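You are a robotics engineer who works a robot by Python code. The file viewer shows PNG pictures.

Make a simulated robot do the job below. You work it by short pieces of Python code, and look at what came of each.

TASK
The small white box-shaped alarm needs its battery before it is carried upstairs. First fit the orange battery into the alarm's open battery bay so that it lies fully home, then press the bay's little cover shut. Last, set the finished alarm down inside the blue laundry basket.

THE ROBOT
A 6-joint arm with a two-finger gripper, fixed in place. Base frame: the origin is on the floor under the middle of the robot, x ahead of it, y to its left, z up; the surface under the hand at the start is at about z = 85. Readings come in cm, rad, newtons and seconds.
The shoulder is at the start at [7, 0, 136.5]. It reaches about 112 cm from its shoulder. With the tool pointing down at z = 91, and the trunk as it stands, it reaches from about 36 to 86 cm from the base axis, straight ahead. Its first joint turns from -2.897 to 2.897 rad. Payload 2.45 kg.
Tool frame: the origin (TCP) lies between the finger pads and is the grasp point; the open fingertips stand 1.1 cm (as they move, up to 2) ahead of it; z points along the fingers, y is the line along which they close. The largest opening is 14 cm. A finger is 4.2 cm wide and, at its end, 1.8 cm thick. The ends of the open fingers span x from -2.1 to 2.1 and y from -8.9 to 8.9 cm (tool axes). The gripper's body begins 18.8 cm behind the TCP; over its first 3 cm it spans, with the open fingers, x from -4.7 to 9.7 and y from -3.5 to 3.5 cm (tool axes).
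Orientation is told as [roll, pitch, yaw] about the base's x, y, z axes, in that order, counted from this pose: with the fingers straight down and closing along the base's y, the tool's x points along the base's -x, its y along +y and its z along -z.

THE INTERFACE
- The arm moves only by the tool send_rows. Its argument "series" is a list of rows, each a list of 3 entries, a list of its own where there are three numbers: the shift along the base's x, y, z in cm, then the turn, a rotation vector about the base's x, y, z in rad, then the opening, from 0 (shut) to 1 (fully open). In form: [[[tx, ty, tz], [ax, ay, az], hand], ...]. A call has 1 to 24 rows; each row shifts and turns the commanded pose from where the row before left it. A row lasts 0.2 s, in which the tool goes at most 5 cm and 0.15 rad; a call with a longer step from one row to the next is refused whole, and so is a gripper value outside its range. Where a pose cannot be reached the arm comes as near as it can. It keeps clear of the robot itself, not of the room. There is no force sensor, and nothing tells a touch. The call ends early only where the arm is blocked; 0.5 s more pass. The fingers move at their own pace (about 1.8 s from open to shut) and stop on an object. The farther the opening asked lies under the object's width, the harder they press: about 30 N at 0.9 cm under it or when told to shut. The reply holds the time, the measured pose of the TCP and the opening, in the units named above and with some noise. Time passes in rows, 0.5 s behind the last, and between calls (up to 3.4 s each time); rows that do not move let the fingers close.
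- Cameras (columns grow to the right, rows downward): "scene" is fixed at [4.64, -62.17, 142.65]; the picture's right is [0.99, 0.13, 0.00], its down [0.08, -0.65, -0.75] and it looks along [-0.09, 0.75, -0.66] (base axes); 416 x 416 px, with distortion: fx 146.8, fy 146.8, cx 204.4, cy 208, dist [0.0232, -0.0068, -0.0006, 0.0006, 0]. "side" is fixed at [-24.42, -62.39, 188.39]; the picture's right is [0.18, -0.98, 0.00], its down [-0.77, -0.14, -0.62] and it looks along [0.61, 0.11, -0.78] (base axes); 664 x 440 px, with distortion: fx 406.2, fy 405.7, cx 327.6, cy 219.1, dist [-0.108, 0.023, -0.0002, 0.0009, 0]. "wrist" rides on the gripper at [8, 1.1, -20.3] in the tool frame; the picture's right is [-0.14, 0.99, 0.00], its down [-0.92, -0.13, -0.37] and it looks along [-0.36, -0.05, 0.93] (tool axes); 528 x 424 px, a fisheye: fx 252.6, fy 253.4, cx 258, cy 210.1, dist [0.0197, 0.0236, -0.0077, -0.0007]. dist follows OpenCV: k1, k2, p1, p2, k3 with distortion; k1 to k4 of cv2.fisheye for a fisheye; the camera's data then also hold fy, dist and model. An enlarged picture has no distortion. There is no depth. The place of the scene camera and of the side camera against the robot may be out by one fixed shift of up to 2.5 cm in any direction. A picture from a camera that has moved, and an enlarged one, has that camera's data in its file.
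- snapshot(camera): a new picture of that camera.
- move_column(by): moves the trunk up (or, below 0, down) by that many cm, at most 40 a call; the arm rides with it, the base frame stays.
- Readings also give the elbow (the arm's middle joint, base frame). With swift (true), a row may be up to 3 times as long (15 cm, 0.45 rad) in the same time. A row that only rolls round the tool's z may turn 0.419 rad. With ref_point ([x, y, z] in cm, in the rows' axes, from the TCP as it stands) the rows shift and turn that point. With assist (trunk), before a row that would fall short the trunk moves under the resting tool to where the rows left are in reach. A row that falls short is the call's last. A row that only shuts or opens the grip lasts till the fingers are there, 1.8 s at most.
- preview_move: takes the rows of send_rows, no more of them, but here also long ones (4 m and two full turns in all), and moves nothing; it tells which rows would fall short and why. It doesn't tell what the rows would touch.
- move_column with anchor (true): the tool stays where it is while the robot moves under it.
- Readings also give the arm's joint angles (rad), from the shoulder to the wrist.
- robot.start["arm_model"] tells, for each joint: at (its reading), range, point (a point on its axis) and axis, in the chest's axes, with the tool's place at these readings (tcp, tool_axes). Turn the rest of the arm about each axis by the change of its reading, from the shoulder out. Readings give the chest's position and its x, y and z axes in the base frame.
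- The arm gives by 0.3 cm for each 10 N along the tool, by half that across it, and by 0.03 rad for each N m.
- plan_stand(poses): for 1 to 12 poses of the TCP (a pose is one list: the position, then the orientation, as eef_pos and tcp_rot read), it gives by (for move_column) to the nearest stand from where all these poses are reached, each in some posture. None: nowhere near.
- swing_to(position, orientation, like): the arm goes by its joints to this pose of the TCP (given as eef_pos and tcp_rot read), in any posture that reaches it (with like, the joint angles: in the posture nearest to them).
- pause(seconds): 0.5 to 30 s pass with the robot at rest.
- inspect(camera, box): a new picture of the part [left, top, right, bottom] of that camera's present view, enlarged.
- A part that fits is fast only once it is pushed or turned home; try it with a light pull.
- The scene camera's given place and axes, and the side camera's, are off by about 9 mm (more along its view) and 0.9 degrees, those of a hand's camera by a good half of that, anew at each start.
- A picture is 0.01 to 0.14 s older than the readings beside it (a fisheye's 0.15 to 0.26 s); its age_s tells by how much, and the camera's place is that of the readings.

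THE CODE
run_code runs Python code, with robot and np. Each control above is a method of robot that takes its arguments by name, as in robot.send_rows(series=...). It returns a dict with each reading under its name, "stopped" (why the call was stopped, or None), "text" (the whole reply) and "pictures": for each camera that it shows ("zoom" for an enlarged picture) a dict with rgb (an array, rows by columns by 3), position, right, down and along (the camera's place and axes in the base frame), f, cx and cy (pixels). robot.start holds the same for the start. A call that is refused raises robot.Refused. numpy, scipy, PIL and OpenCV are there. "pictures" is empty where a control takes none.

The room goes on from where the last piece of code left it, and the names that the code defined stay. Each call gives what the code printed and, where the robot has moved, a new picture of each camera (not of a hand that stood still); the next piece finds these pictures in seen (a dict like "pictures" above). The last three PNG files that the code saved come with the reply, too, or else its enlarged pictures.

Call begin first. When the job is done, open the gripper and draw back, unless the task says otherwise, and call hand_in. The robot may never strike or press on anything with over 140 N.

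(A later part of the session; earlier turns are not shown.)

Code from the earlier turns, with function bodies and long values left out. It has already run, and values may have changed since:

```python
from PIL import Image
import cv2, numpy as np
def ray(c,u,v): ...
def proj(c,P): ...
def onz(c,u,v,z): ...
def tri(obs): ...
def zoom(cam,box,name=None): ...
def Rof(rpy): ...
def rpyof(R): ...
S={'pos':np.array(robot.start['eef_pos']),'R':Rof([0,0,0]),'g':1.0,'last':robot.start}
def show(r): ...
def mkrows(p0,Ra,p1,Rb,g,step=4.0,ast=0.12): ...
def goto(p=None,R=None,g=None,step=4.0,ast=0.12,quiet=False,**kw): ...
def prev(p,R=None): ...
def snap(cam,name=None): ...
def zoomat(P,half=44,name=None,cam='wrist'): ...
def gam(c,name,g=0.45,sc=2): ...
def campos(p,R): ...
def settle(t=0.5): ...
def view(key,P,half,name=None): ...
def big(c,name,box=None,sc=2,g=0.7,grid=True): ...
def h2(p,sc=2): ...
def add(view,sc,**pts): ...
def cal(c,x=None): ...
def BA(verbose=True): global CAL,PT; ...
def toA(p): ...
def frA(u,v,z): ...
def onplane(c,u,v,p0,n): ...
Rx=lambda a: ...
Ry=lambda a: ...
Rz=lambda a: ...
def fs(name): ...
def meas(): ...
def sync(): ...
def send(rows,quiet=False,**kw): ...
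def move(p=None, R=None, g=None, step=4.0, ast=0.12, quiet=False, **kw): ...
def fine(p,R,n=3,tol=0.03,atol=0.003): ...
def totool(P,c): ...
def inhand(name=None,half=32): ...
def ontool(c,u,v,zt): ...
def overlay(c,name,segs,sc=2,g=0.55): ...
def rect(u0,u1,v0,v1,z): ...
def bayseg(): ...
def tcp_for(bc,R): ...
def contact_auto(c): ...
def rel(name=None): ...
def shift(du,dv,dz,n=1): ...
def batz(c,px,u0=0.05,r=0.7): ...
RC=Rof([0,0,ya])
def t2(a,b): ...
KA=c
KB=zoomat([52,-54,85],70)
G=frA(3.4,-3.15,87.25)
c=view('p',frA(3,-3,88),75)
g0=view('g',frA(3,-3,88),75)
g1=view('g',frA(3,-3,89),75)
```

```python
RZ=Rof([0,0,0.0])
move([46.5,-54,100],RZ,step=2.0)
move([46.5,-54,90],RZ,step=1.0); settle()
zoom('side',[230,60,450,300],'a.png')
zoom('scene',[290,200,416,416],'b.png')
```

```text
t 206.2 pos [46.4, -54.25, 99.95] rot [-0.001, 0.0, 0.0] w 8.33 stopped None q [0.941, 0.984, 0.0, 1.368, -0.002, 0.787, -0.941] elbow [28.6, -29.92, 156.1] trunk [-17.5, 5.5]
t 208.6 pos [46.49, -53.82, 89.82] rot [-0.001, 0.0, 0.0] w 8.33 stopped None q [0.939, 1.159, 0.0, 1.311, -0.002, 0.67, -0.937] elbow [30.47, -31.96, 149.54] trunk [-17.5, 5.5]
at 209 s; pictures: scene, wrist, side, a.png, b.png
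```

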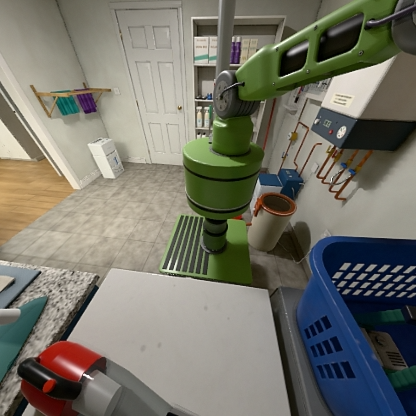

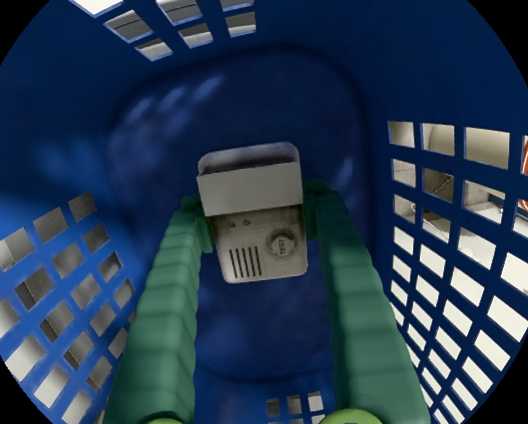

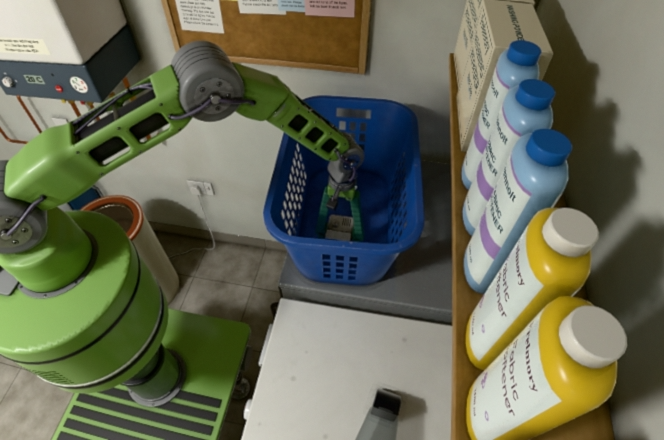

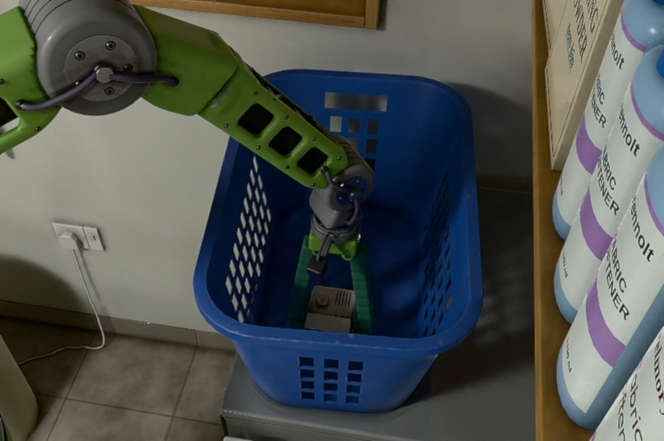

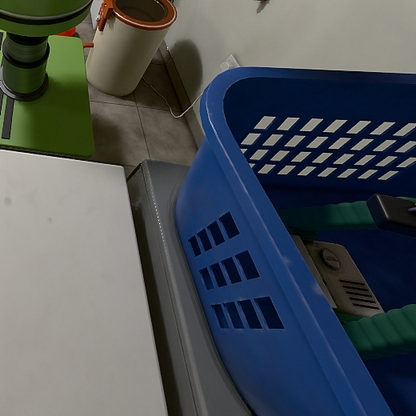

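```python
move([46.5,-54,88.6],RZ,step=0.4)
for i in range(18):
    r=shift(0,0,-0.2); p=meas()[0]
    print(round(S['pos'][2],2),p,r['tcp_rot'],r['width'])
    if p[2]-S['pos'][2]>0.33: break
settle(); c=view('g',meas()[0]+np.array([0,0,0.5]),85); big(c,'a.png',g=0.5)
```

```text
t 210.2 pos [46.37, -53.89, 88.58] rot [-0.003, 0.0, 0.0] w 8.33 stopped None q [0.939, 1.182, 0.0, 1.3, -0.002, 0.656, -0.937] elbow [30.79, -32.15, 148.57] trunk [-17.5, 5.5]
88.4 [ 46.47 -53.84  88.38] [-0.003, 0.0, 0.0] 8.33
88.2 [ 46.57 -53.85  88.15] [-0.003, 0.0, 0.0] 8.33
88.0 [ 46.61 -53.93  87.98] [-0.003, 0.0, 0.0] 8.33
87.8 [ 46.5  -53.75  87.87] [-0.003, 0.0, 0.0] 8.33
87.6 [ 46.44 -53.86  87.66] [-0.003, 0.0, 0.0] 8.33
87.4 [ 46.47 -53.87  87.64] [-0.005, 0.001, -0.001] 8.33
87.2 [ 46.47 -53.87  87.64] [-0.005, 0.001, -0.001] 8.33
at 214 s; pictures: scene, wrist, side, a.png
```

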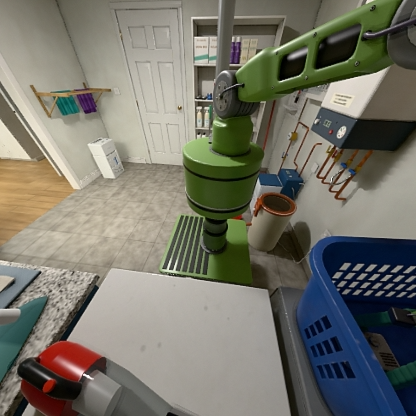

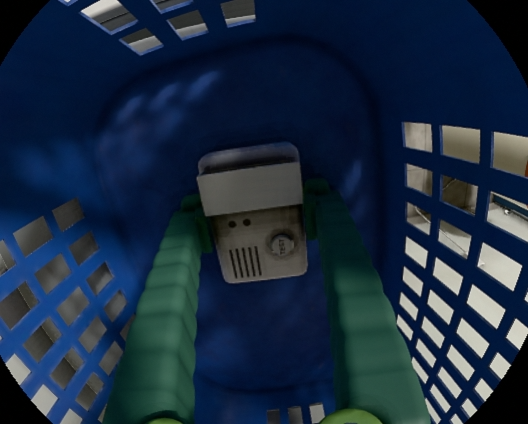

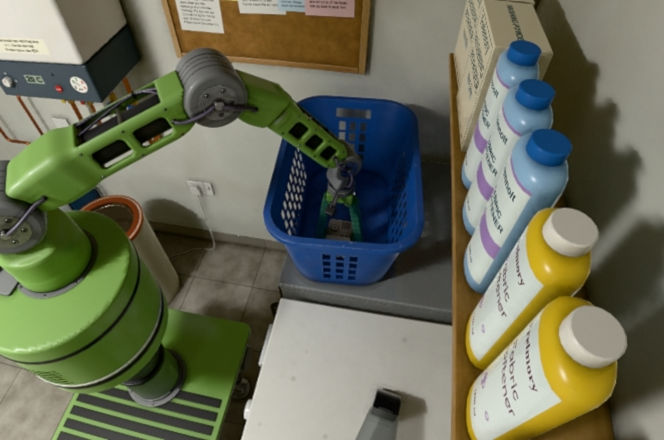

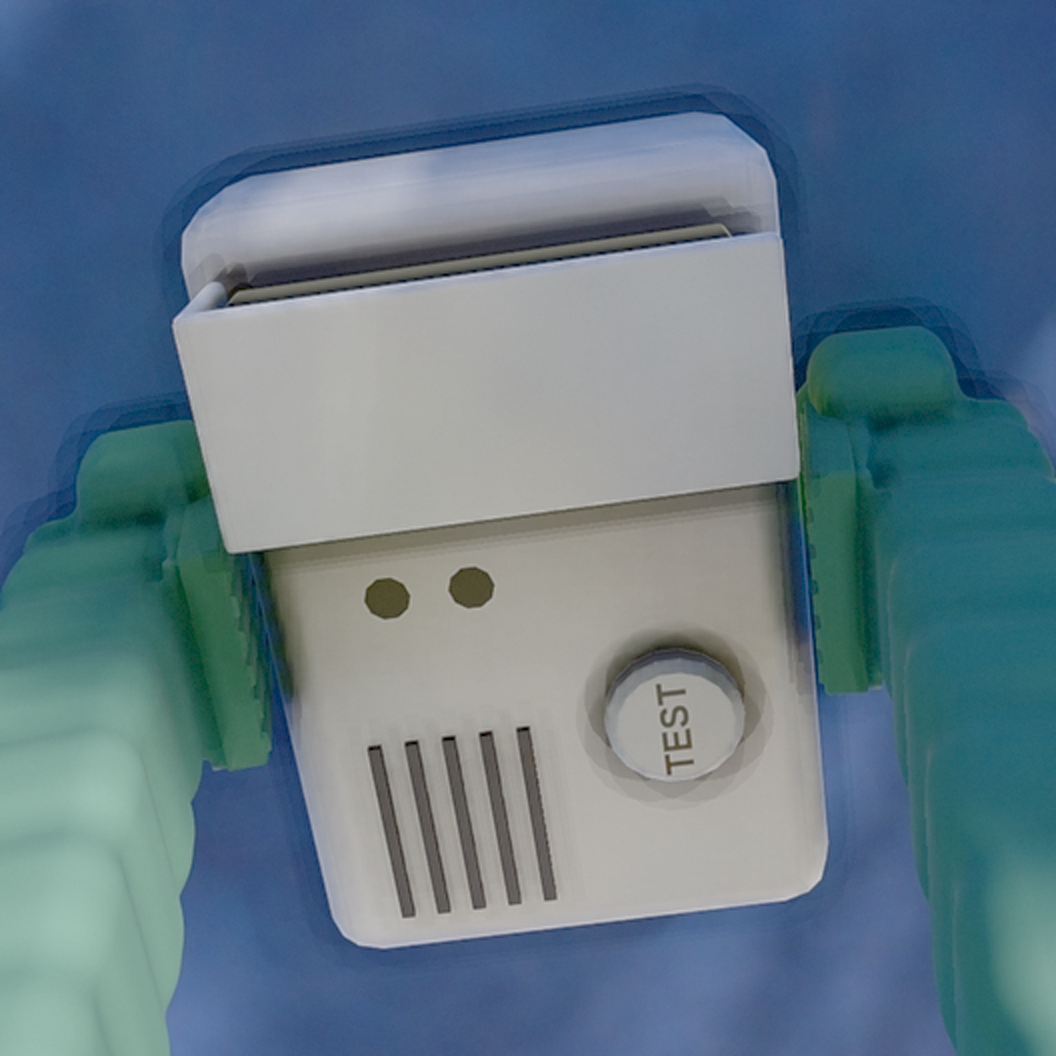

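```python
shift(0,0,0.3)
send([[[0,0,0],[0,0,0],9.0/14]]*2)
send([[[0,0,0],[0,0,0],11.5/14]]*2)
move([46.5,-54,94],RZ,step=1.0)
move([46.5,-54,122],RZ,step=3.0)
move([30,-52,126],RZ,g=1.0); settle()
c=zoomat([46,-54,88],32); big(c,'a.png',g=0.5)
zoom('side',[290,170,400,280],'b.png')
```

```text
t 215.7 pos [46.38, -54.04, 87.54] rot [-0.003, -0.009, 0.001] w 8.99 stopped None q [0.942, 1.201, 0.0, 1.295, 0.009, 0.639, -0.949] elbow [30.79, -32.57, 147.72] trunk [-17.5, 5.5]
t 216.9 pos [46.37, -54.04, 87.55] rot [-0.003, -0.009, 0.001] w 11.48 stopped None q [0.942, 1.201, 0.0, 1.295, 0.009, 0.639, -0.949] elbow [30.79, -32.57, 147.72] trunk [-17.5, 5.5]
t 218.7 pos [46.6, -53.84, 94.08] rot [-0.005, -0.001, 0.001] w 11.48 stopped None q [0.935, 1.082, 0.0, 1.351, -0.005, 0.703, -0.932] elbow [29.96, -31.07, 152.44] trunk [-17.5, 5.5]
t 221.1 pos [46.45, -54.21, 121.9] rot [0.005, 0.006, 0.001] w 11.48 stopped None q [0.941, 0.714, 0.0, 1.258, -0.002, 1.175, -0.939] elbow [25.17, -24.36, 165.33] trunk [-17.5, 5.5]
t 222.6 pos [29.96, -52.03, 126.24] rot [0.0, -0.004, -0.001] w 13.99 stopped None q [1.157, 0.429, 0.0, 1.628, 0.003, 1.082, -1.159] elbow [15.65, -19.35, 172.67] trunk [-17.5, 5.5]
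at 223 s; pictures: scene, wrist, side, a.png, b.png
```

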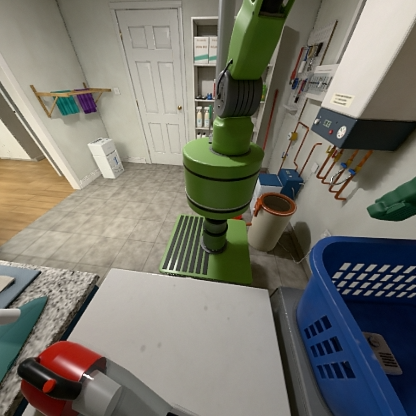

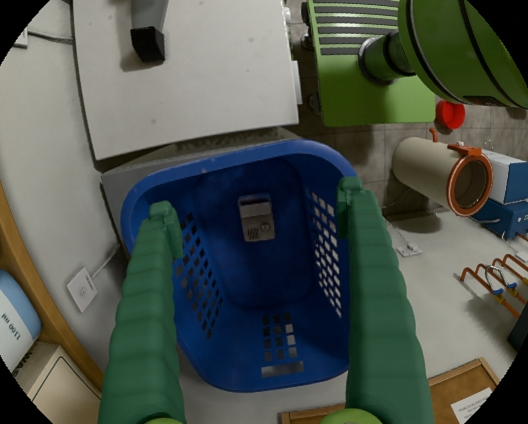

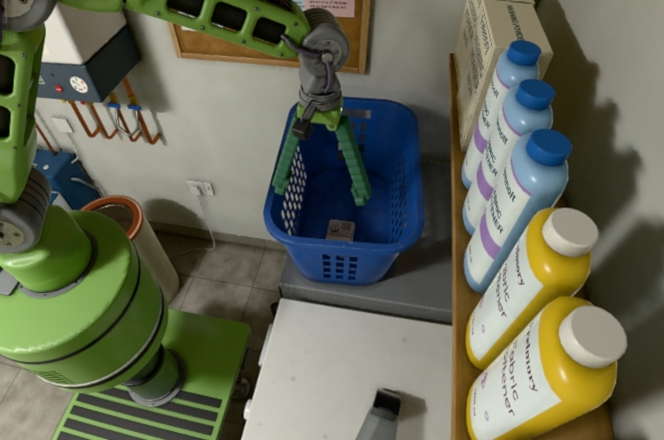

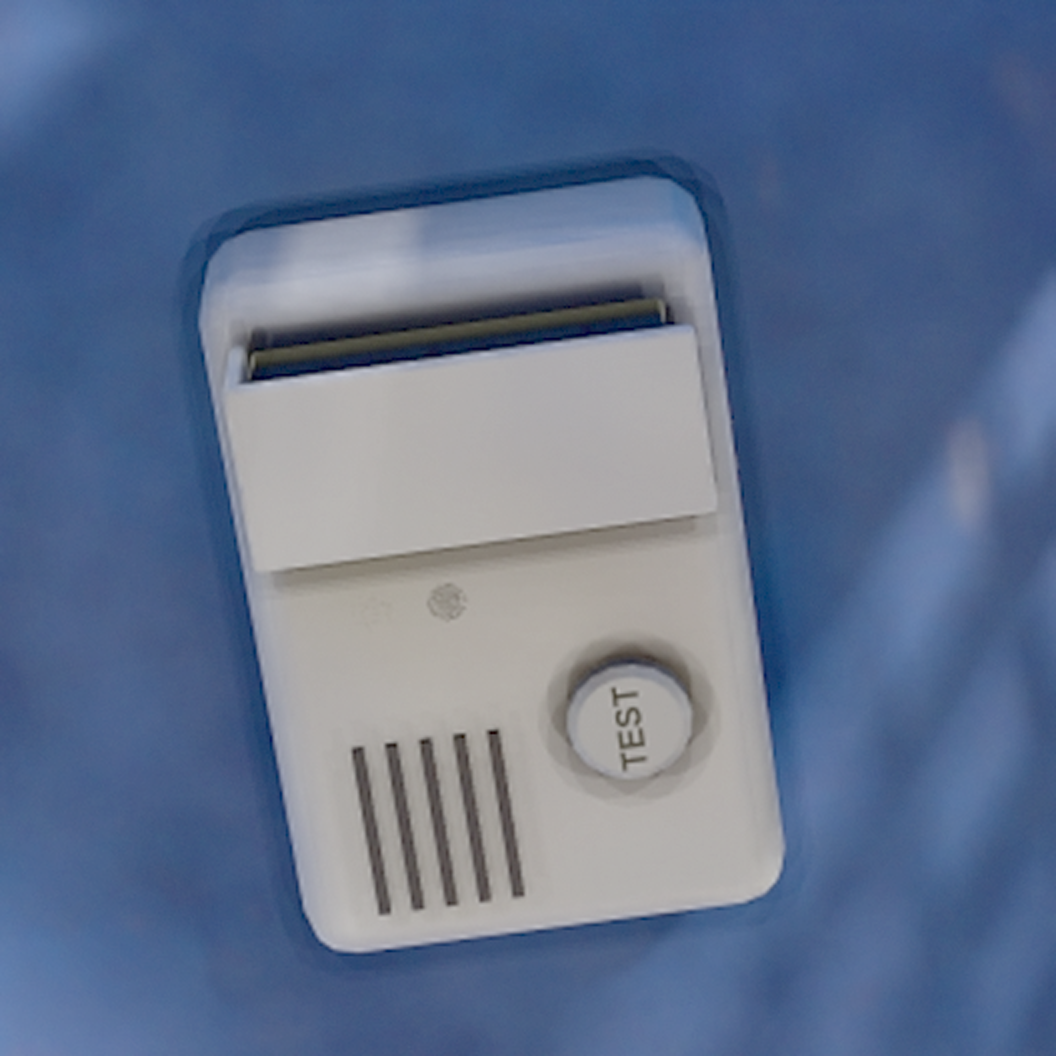

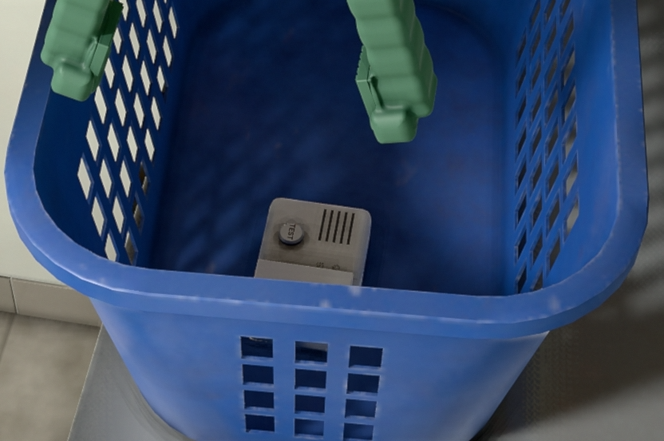

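```python
move([0,-47,130],RZ,g=1.0); show(settle(2))
```

```text
t 225.2 pos [-0.02, -46.81, 129.83] rot [-0.002, -0.011, 0.0] w 13.99 stopped None q [1.726, 0.185, 0.0, 1.883, 0.012, 1.075, -1.733] elbow [5.12, -11.2, 176.7] trunk [-17.5, 5.5]
t 227.2 pos [-0.03, -46.84, 129.85] rot [-0.001, -0.004, -0.001] w 13.99 stopped None q [1.721, 0.185, 0.0, 1.881, 0.005, 1.075, -1.724] elbow [5.43, -11.43, 176.79] trunk [-17.5, 5.5]
at 227 s; pictures: scene, wrist, side
```

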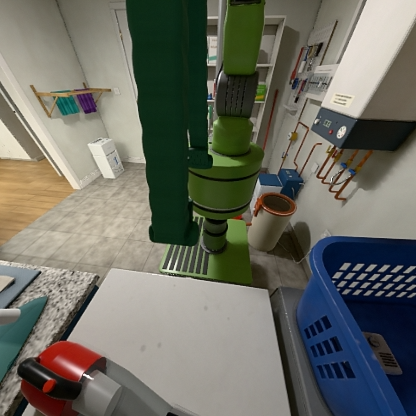

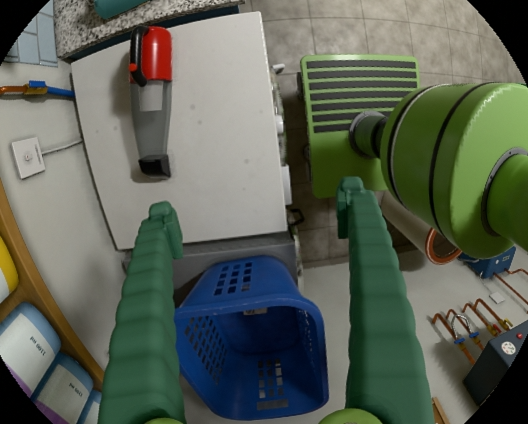

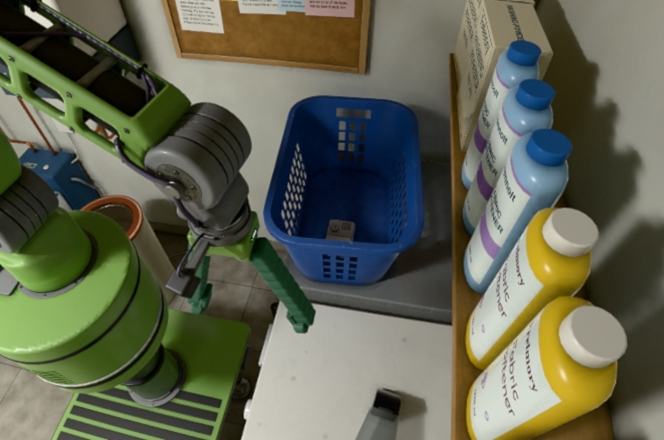

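Request:
hand_in()

```text
Handed in.
```

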